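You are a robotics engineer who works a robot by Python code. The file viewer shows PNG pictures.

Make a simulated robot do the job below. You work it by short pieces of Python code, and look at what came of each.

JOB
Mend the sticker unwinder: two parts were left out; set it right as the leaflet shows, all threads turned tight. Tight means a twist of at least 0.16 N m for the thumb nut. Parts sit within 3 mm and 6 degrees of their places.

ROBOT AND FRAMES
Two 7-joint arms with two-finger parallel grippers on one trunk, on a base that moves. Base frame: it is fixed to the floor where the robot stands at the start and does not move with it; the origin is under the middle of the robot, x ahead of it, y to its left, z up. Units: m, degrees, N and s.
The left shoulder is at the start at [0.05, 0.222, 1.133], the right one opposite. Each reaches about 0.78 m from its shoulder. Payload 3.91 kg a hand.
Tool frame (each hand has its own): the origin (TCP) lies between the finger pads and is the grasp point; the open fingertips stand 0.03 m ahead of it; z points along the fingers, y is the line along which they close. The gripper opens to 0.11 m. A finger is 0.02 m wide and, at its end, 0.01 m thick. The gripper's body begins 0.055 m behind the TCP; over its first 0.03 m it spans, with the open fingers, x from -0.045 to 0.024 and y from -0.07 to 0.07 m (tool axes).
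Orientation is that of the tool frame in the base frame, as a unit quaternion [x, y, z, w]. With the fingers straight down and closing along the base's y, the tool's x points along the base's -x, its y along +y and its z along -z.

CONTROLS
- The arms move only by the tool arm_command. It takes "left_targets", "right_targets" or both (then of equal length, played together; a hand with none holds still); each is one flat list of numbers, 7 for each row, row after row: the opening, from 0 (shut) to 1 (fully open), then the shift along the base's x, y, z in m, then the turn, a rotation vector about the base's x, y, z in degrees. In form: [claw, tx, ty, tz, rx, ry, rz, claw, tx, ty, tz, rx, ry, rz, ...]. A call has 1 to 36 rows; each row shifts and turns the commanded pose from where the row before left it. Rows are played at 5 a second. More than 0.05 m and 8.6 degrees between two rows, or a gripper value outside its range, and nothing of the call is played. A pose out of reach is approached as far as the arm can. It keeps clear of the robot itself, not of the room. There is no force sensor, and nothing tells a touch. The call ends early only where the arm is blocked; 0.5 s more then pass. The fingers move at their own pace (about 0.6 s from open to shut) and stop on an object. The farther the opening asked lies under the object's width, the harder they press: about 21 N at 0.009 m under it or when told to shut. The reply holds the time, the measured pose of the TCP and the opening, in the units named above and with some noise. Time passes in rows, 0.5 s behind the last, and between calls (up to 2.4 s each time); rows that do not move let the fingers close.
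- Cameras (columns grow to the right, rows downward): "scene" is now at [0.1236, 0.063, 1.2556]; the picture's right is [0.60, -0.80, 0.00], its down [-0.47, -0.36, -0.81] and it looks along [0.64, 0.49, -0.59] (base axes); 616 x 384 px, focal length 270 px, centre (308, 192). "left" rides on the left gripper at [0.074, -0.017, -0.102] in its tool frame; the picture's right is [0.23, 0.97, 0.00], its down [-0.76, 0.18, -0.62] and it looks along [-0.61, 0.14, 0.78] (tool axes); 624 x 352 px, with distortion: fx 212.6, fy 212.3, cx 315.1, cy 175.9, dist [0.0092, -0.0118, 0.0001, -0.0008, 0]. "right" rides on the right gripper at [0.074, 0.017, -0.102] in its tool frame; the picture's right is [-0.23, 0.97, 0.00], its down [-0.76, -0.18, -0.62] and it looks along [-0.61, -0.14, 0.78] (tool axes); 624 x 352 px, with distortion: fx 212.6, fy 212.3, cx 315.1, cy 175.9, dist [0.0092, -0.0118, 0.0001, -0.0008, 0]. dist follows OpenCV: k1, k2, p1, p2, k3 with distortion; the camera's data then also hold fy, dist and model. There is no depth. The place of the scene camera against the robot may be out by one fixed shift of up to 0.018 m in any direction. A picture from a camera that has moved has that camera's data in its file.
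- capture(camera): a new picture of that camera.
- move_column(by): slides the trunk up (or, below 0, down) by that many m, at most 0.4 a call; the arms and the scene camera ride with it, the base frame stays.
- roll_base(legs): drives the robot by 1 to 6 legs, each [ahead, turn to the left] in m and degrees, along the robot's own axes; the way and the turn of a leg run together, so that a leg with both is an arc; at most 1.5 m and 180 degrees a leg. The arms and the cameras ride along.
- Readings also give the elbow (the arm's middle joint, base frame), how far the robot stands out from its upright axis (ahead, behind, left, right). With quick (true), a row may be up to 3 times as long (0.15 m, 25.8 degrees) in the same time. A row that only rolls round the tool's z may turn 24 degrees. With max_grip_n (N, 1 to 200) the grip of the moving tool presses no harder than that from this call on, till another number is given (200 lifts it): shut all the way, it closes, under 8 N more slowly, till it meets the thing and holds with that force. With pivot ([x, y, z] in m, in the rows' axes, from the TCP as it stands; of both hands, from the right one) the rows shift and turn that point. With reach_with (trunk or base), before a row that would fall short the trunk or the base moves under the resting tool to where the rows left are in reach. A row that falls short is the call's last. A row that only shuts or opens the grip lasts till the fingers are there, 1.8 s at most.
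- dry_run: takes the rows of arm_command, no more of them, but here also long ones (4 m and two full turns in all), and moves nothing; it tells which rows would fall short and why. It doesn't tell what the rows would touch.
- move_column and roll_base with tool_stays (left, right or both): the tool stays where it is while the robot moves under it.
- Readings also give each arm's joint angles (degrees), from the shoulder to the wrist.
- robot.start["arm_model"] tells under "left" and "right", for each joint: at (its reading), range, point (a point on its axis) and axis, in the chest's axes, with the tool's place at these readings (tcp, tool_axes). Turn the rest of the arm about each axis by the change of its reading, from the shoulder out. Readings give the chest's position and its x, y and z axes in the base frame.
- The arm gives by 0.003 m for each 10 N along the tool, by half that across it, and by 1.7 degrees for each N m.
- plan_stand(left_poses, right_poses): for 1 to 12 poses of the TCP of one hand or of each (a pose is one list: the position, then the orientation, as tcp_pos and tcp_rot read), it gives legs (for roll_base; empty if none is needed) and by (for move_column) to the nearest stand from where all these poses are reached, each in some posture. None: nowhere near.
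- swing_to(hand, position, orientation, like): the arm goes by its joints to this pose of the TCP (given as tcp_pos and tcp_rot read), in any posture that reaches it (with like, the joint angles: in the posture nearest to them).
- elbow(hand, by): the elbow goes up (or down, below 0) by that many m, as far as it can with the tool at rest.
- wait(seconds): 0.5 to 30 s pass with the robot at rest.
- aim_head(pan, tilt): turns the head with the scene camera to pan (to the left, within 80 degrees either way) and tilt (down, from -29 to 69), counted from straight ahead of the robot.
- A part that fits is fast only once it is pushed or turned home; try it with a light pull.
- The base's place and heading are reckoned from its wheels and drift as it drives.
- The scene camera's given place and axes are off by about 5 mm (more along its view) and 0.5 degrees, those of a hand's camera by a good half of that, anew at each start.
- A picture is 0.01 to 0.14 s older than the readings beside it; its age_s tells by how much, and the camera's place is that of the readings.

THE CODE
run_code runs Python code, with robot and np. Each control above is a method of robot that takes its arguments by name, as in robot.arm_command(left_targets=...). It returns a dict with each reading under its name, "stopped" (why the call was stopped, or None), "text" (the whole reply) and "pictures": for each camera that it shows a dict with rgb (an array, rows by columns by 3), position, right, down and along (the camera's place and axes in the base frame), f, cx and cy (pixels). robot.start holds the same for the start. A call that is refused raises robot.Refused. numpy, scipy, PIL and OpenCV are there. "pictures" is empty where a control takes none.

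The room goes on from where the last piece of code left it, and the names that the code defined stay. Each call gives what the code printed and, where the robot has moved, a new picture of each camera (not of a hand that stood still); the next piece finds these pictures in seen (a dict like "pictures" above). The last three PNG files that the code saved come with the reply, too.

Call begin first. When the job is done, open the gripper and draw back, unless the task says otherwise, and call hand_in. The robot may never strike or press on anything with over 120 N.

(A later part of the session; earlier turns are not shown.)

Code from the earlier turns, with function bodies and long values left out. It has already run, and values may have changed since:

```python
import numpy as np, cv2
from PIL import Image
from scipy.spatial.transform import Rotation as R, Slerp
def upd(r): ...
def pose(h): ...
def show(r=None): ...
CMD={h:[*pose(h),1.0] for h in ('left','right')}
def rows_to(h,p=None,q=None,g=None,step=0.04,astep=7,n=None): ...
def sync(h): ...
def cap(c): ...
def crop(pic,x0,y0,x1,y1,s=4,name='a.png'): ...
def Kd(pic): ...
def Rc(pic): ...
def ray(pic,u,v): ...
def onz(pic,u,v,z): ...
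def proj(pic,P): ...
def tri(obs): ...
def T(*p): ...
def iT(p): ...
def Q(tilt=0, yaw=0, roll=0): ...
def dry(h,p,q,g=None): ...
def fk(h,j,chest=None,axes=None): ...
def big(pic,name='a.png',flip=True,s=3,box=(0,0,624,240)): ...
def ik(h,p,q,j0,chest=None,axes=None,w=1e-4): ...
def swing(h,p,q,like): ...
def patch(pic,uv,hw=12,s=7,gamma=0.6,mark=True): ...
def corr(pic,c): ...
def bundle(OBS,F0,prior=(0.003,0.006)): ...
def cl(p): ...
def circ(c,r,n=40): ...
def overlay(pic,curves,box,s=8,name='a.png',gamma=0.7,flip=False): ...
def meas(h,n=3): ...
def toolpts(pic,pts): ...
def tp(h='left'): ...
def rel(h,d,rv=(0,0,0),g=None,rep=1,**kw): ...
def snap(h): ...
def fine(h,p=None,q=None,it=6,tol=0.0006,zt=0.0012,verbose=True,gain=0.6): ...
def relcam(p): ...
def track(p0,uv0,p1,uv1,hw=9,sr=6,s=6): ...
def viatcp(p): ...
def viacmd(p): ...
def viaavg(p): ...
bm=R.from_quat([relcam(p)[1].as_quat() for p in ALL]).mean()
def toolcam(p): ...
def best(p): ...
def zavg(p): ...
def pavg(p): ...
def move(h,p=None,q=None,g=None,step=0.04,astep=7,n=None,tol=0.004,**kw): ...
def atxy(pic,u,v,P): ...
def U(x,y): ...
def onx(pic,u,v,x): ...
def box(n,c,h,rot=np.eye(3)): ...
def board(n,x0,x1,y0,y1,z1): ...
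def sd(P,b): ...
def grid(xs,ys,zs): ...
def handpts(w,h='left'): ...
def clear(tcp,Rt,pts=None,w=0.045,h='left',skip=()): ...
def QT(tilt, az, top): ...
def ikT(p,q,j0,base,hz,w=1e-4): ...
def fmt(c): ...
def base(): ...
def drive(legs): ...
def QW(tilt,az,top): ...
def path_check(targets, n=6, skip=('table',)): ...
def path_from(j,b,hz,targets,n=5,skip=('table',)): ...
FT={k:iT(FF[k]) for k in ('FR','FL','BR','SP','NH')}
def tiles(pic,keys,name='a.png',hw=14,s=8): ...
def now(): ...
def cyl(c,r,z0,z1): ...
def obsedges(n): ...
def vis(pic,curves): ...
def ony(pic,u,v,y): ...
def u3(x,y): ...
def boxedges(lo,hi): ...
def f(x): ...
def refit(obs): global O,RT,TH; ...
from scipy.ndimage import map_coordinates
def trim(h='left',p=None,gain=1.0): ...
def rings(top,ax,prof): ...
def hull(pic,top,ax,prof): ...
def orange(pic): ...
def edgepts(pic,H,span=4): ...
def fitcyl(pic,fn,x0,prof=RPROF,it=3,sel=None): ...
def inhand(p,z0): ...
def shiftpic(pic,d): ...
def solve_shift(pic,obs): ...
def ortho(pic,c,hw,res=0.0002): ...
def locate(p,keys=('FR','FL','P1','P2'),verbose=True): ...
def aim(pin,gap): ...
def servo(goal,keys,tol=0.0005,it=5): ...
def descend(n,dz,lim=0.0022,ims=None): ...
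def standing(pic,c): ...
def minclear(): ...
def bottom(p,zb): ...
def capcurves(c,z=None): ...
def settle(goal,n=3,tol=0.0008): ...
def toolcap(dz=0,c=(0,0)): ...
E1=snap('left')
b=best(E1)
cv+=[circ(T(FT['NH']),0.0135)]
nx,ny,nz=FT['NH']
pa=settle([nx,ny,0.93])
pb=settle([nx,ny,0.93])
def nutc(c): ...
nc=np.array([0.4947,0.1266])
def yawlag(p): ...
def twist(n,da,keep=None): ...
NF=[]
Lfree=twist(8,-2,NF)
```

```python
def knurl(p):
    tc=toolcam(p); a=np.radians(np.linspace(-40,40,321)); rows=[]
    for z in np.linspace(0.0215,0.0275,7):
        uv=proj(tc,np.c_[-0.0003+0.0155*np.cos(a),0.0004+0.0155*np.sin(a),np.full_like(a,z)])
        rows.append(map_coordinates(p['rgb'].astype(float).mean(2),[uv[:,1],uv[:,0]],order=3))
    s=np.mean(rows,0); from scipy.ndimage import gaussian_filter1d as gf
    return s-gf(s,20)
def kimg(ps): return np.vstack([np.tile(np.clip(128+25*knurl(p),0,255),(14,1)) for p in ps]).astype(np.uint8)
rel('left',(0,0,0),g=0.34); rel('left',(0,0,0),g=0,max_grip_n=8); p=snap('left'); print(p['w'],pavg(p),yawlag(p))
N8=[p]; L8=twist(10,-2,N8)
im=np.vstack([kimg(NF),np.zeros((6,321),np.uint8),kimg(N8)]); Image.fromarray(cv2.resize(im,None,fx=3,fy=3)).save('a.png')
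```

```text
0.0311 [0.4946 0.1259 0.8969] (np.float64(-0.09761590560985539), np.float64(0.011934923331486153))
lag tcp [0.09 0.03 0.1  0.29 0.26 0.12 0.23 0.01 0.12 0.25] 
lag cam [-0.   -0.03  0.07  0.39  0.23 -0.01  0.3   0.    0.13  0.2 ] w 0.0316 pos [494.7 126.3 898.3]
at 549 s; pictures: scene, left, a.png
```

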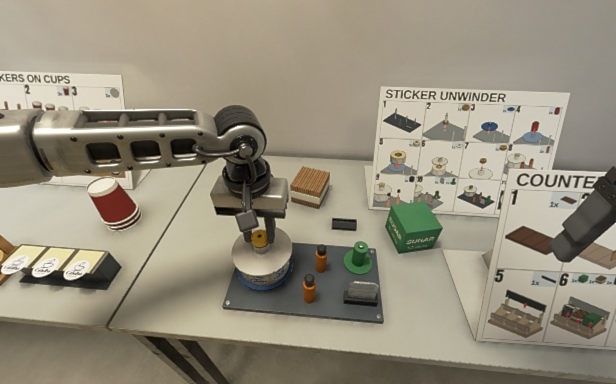

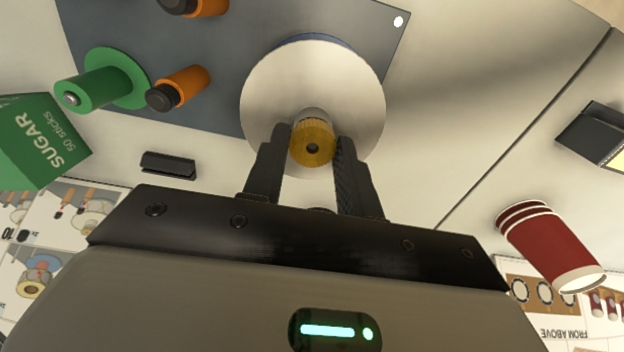

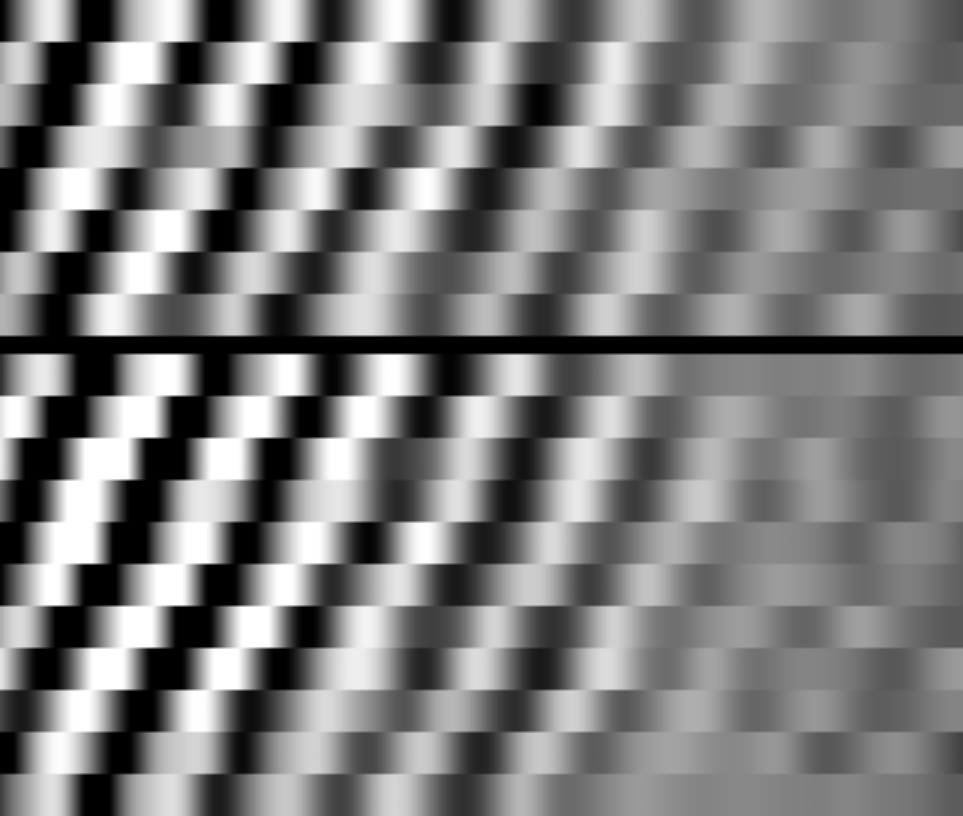

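```python
def slide(n,dz):
    p=snap('left'); z0=zavg(p); c0=CMD['left'][0][2]
    for i in range(n):
        rel('left',(0,0,dz)); p=snap('left'); dc=CMD['left'][0][2]-c0; dm=zavg(p)-z0
        print('cmd',round(dc*1000,1),'moved',round(dm*1000,1),'force N',round(abs(dc-dm)/0.0003,1),'w',p['w'])
        if abs(dm)>0.003: break
slide(8,-0.0015)
```

```text
cmd -1.5 moved -0.0 force N 4.9 w 0.0316
cmd -3.0 moved -0.2 force N 9.3 w 0.0316
cmd -4.5 moved -0.8 force N 12.4 w 0.0312
cmd -6.0 moved -3.3 force N 8.9 w 0.0317
at 554 s; pictures: scene
```

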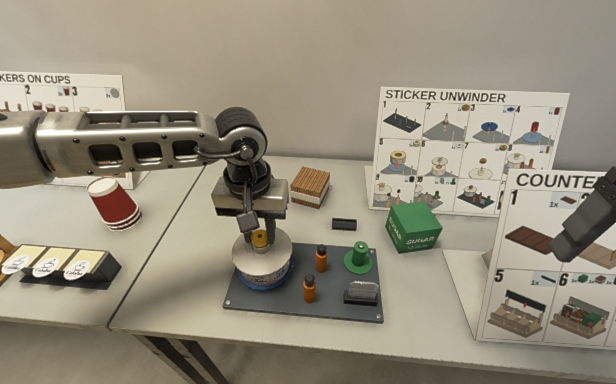

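```python
rel('left',(0,0,0.0027)); rel('left',(0,0,0),g=0.42)
move('left',T(nc[0],nc[1],0.8975),Q(0,24),astep=8); p=settle([nc[0],nc[1],0.8975],n=4); _=twist(2,-2)
rel('left',(0,0,0),g=0.32); rel('left',(0,0,0),g=0,max_grip_n=16); p=snap('left'); print(p['w'],pavg(p),yawlag(p))
N16=[p]; L16=twist(12,-2,N16); print(L16[2:].mean(),L8[2:].mean(),Lfree[2:].mean())
Image.fromarray(cv2.resize(kimg(N16),None,fx=3,fy=3)).save('a.png')
```

```text
off [ 0.9 -0.8  0.4]
off [-1.3  1.3 -0.4]
off [0.3 0.1 0.3]
lag tcp [-0.25 -0.1 ] 
lag cam [-0.2  -0.08] w 0.0466 pos [495.1 126.2 897.5]
0.0308 [0.4951 0.1263 0.8974] (np.float64(-0.2049750800431046), np.float64(-0.09445879561759747))
lag tcp [-0.27  0.13  0.21  0.29  0.26  0.48  0.37  0.23  0.12  0.25  0.16  0.07] 
lag cam [-0.18  0.01  0.2   0.47  0.39  0.35  0.34  0.24  0.05  0.28  0.26  0.08] w 0.0313 pos [495.  126.5 897.5]
0.25579043373989874 0.16912545415473612 0.2005702100900344
at 574 s; pictures: scene, left, a.png
```

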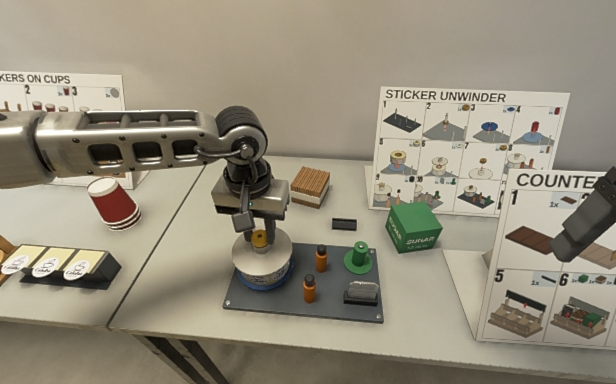

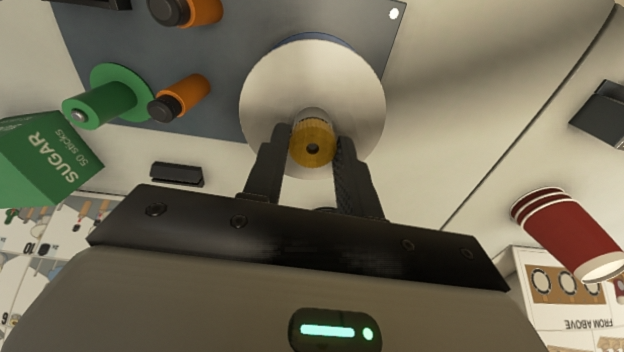

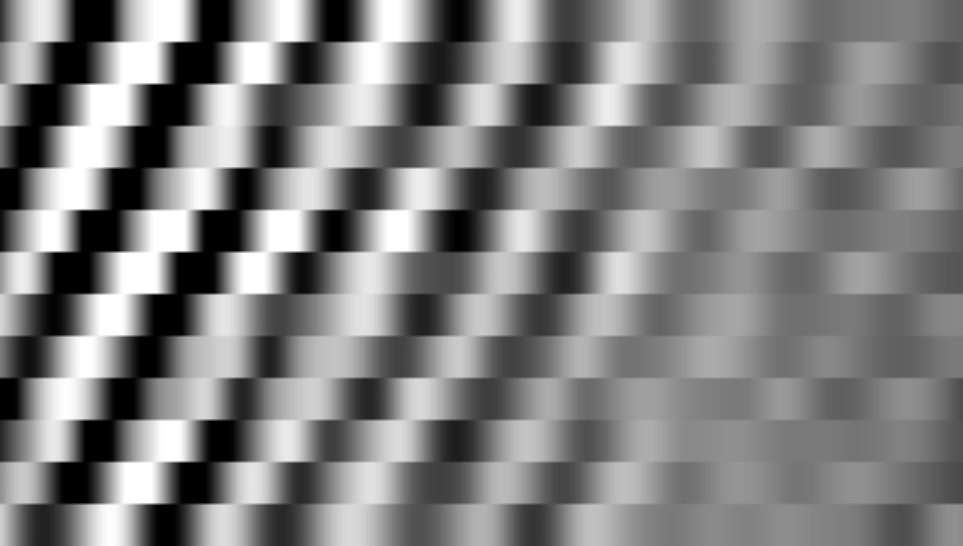

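```python
slide(8,-0.002)
p=snap('left'); rel('left',(0,0,zavg(p)-CMD['left'][0][2])); rel('left',(0,0,0),g=0.42,max_grip_n=200)
move('left',T(nc[0],nc[1],0.8975),Q(0,24),astep=8); p=settle([nc[0],nc[1],0.8975],n=4); _=twist(2,-2)
rel('left',(0,0,0),g=0.32); rel('left',(0,0,0),g=0); p=snap('left'); print(p['w'],pavg(p),yawlag(p))
N21=[p]; L21=twist(12,-2,N21); print(L21[2:].mean())
Image.fromarray(cv2.resize(kimg(N21),None,fx=3,fy=3)).save('a.png')
```

```text
cmd -2.0 moved -0.1 force N 6.4 w 0.0313
cmd -4.0 moved 0.1 force N 13.7 w 0.0313
cmd -6.0 moved -1.6 force N 14.8 w 0.0317
cmd -8.0 moved -2.5 force N 18.3 w 0.0315
cmd -10.0 moved -4.1 force N 19.7 w 0.0312
off [1.  0.  0.5]
off [ 0.7 -1.7 -1. ]
off [-0.3  0.4  0.1]
lag tcp [0.12 0.16] 
lag cam [0.17 0.05] w 0.0462 pos [494.5 127.4 897.7]
0.0311 [0.4945 0.1267 0.8981] (np.float64(0.15717594782283312), np.float64(0.10946364783839681))
lag tcp [0.09 0.24 0.32 0.65 0.62 0.26 0.59 0.37 0.37 0.25 0.05 0.07] 
lag cam [0.15 0.14 0.35 0.67 0.5  0.39 0.53 0.3  0.32 0.14 0.1  0.18] w 0.0312 pos [493.1 125.9 897.1]
0.35235906202371337
at 601 s; pictures: scene, a.png
```

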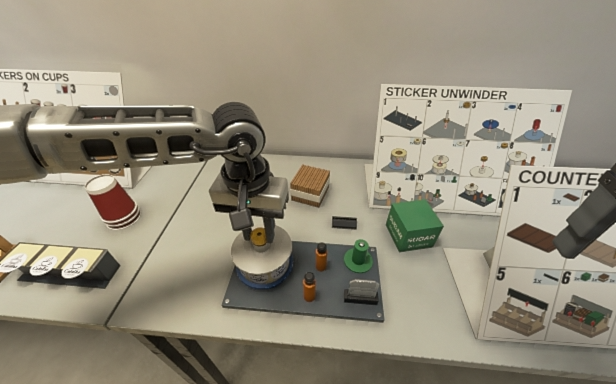

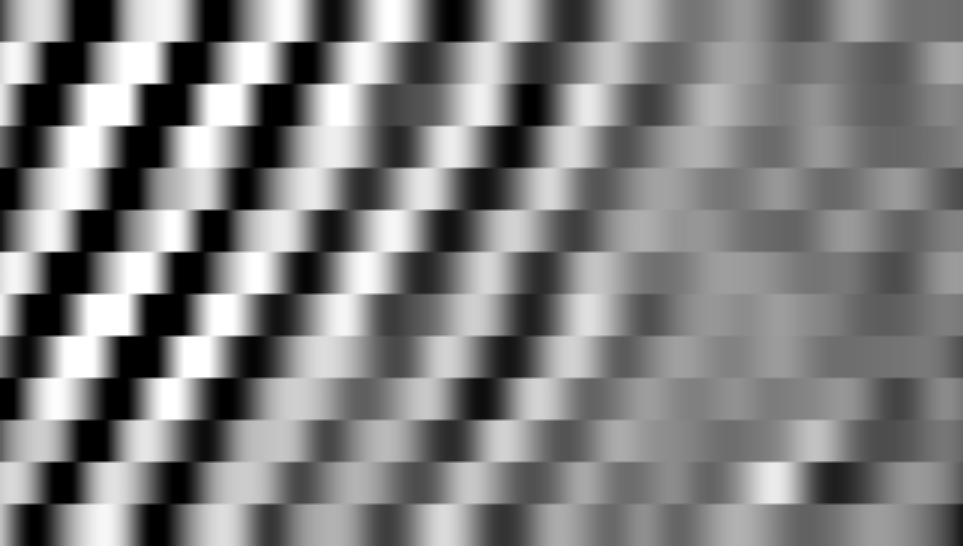

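```python
rel('left',(0,0,0),g=0.45); move('left',T(nc[0],nc[1],0.96),Q(0),step=0.015)
move('left',T(0.45,0.04,0.97),g=1.0); Fa=snap('left'); t,pc=locate(Fa,('FR','FL'))
cv=[circ(T(*FT[k][:2],0.8470),0.0055) for k in ('P1','P2')]+[circ(T(nc[0],nc[1],0.8784),0.004)]
overlay(pc,cv,(170,0,470,210),s=5,flip=True,name='a.png')
move('left',T(0.40,0.08,0.97),QW(20,0,0)); move('left',T(0.38,0.075,0.912),QW(46,0,0),step=0.02); Fb=snap('left')
overlay(best(Fb),[],(90,0,430,190),s=5,flip=True,name='b.png')
move('left',T(0.39,0.08,0.98),QW(20,0,0),step=0.02); move('left',T(0.36,0.36,1.08),Q(0)); now()
upd(robot.aim_head(pan=-5,tilt=38)); s=cap('scene'); crop(s,60,50,616,370,3,'c.png')
```

```text
[('FR', 0.91, [1.6, 0.2]), ('FL', 0.99, [0.2, 0.2])] shift [-1.  -0.4  0. ] rms 0.47 tcp [448.   40.9 968.1]
[ 107.   86.  -85.  123.  -76.  107. -141.] tcp [ 360.3  362.6 1080. ] elbow [0.1366 0.5235 1.1773] [(0.212, 'reel', 'fing'), (0.226, 'cup', 'fing'), (0.325, 'pins', 'fing')]
at 612 s; pictures: scene, left, a.png, b.png, c.png
```

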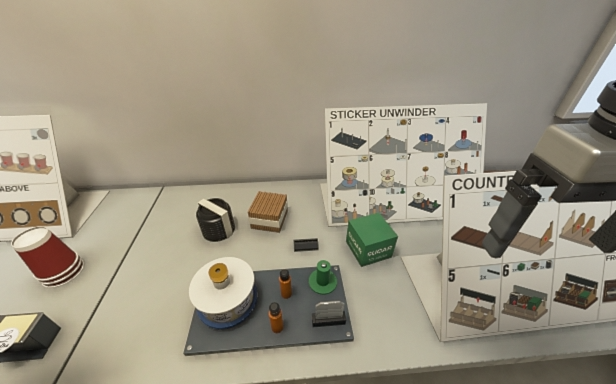

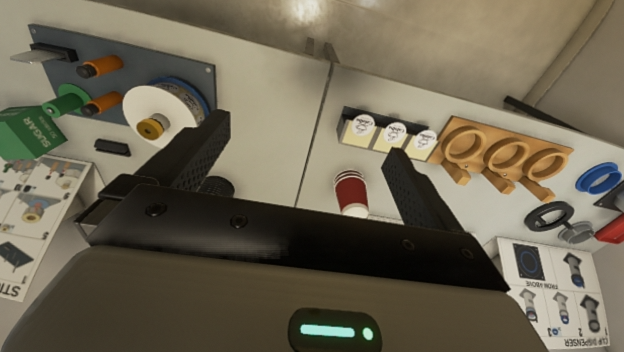

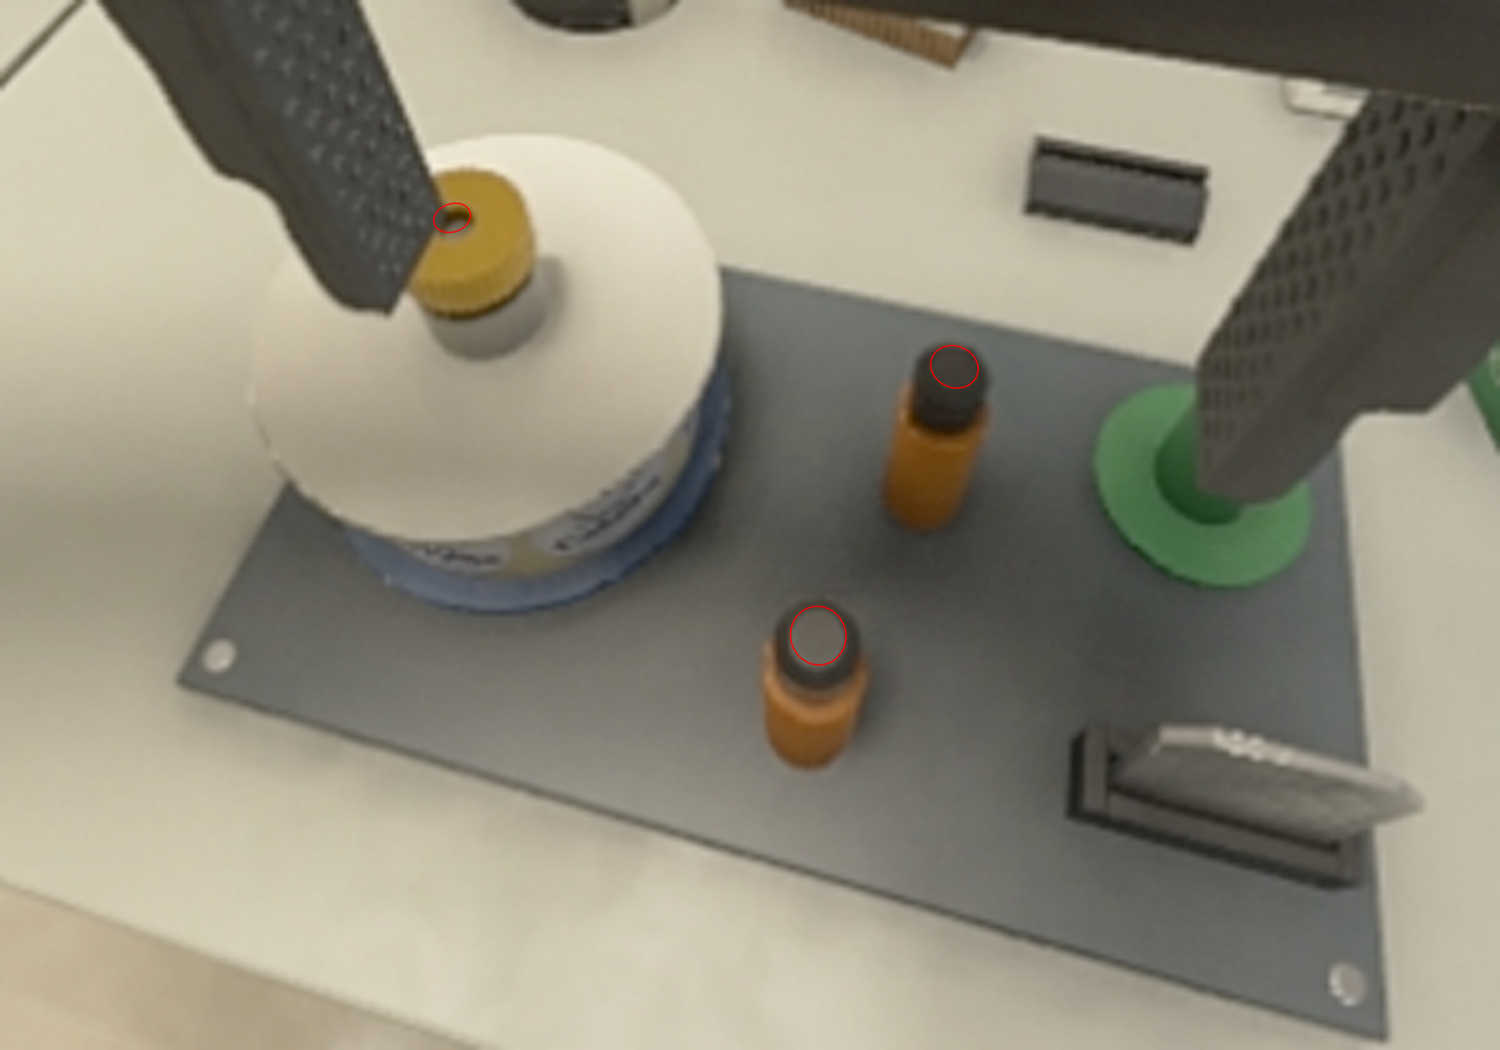

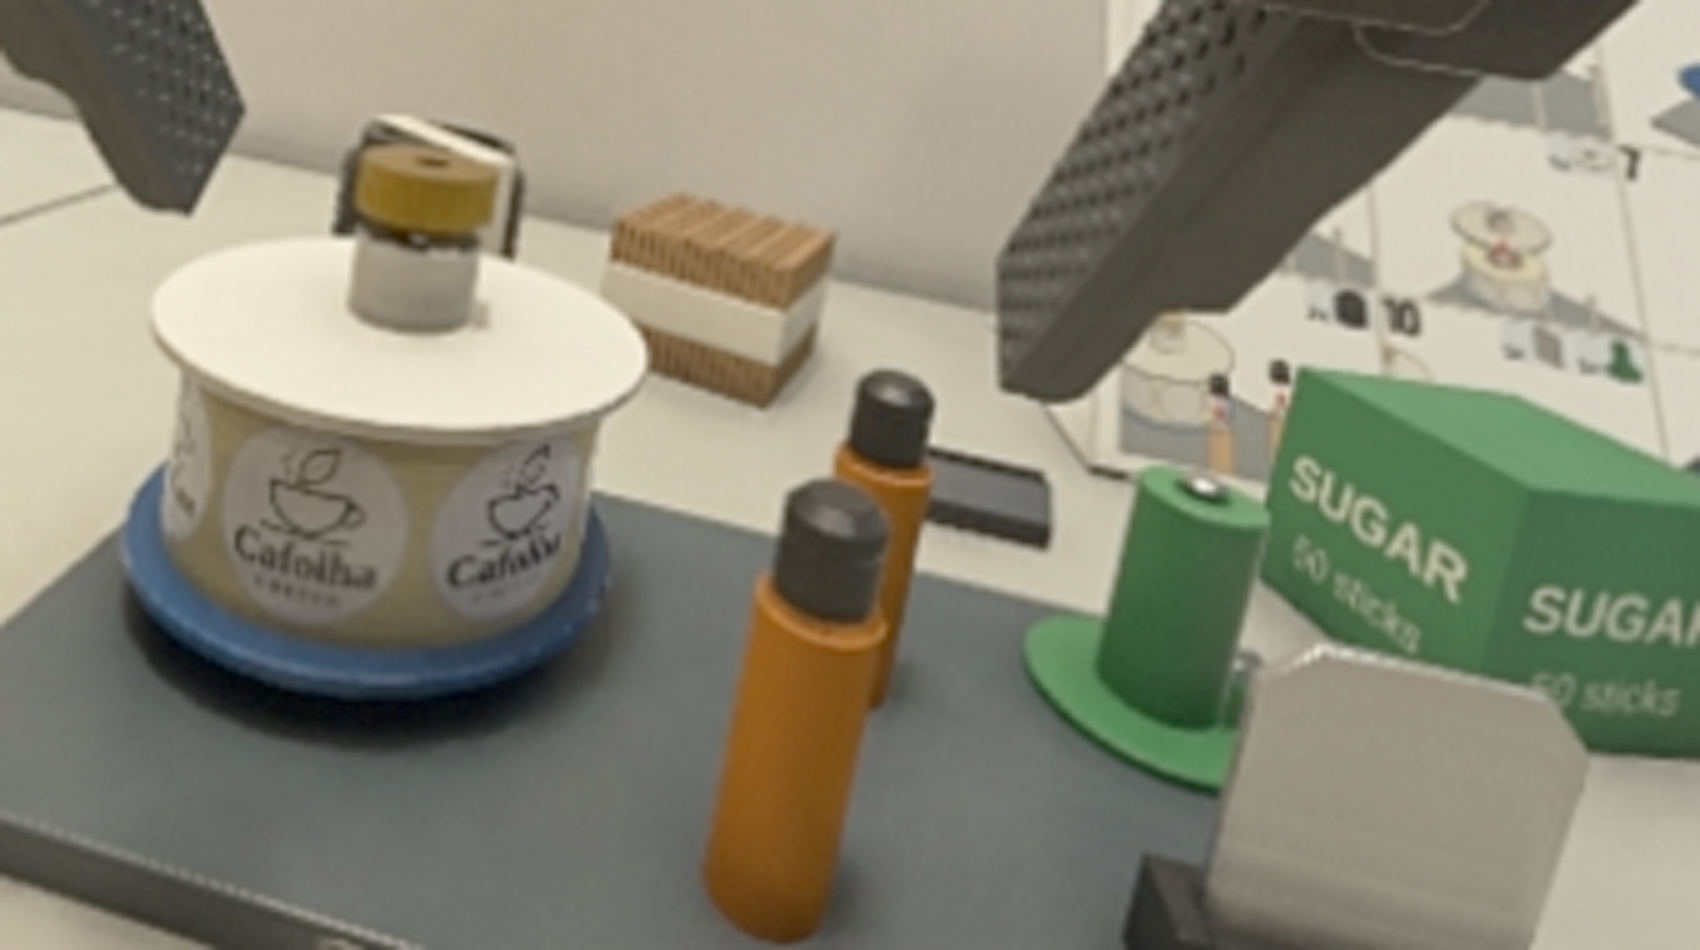

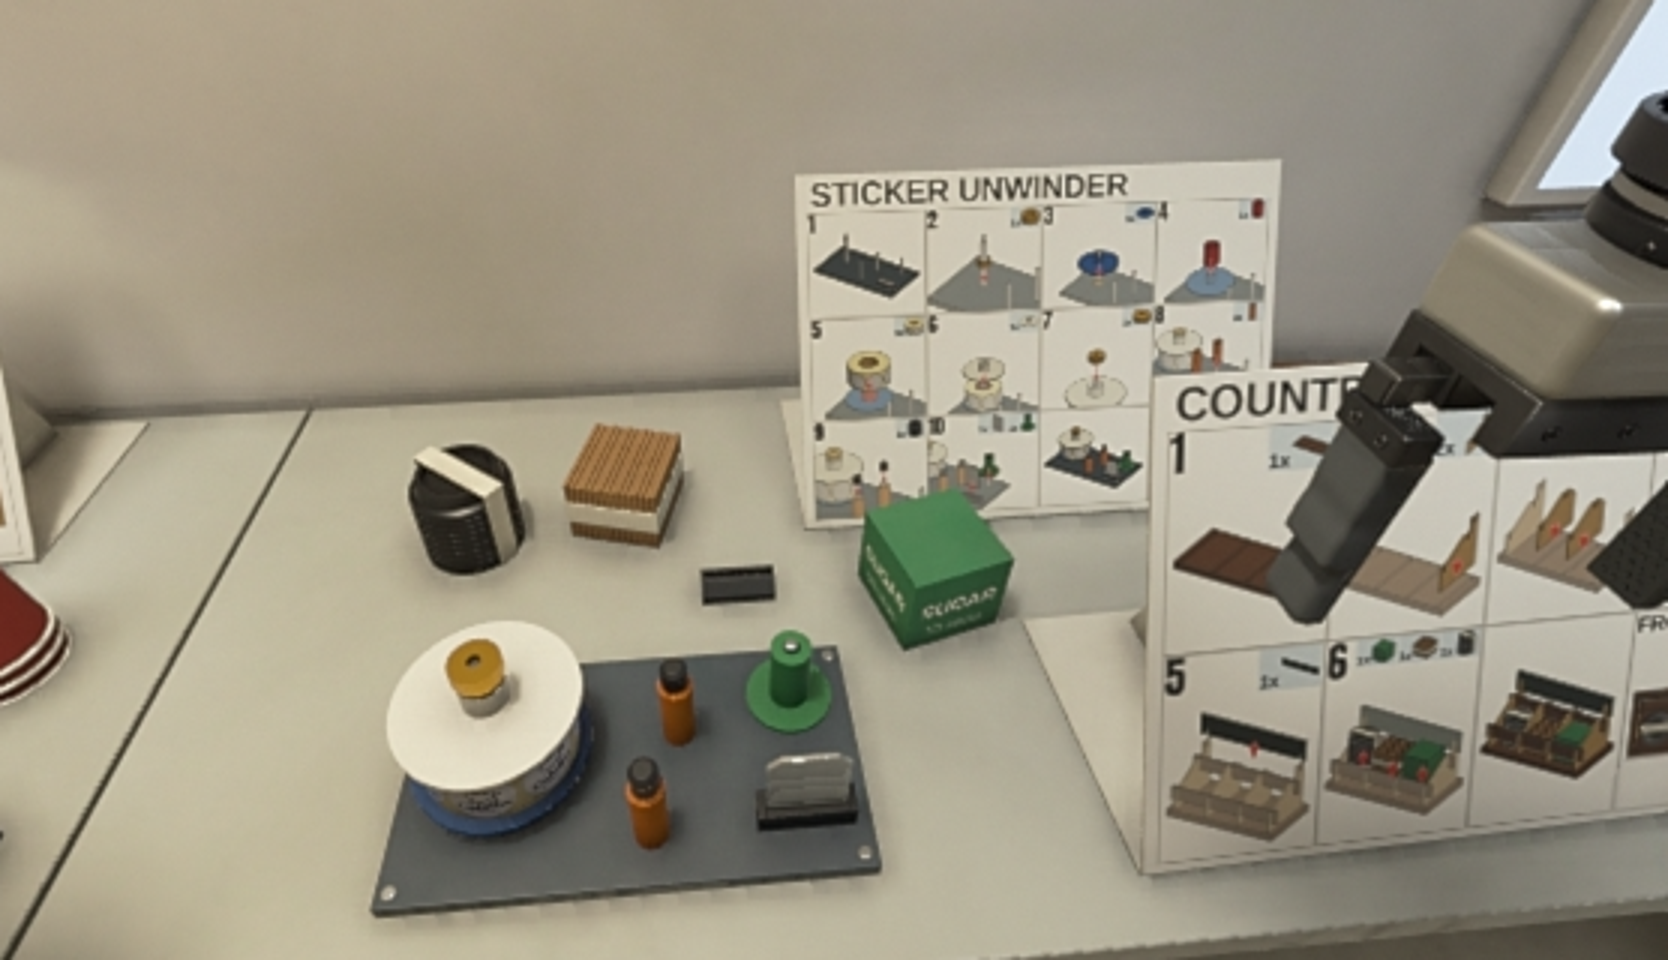

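Request:
hand_in()

```text
Handed in.
```

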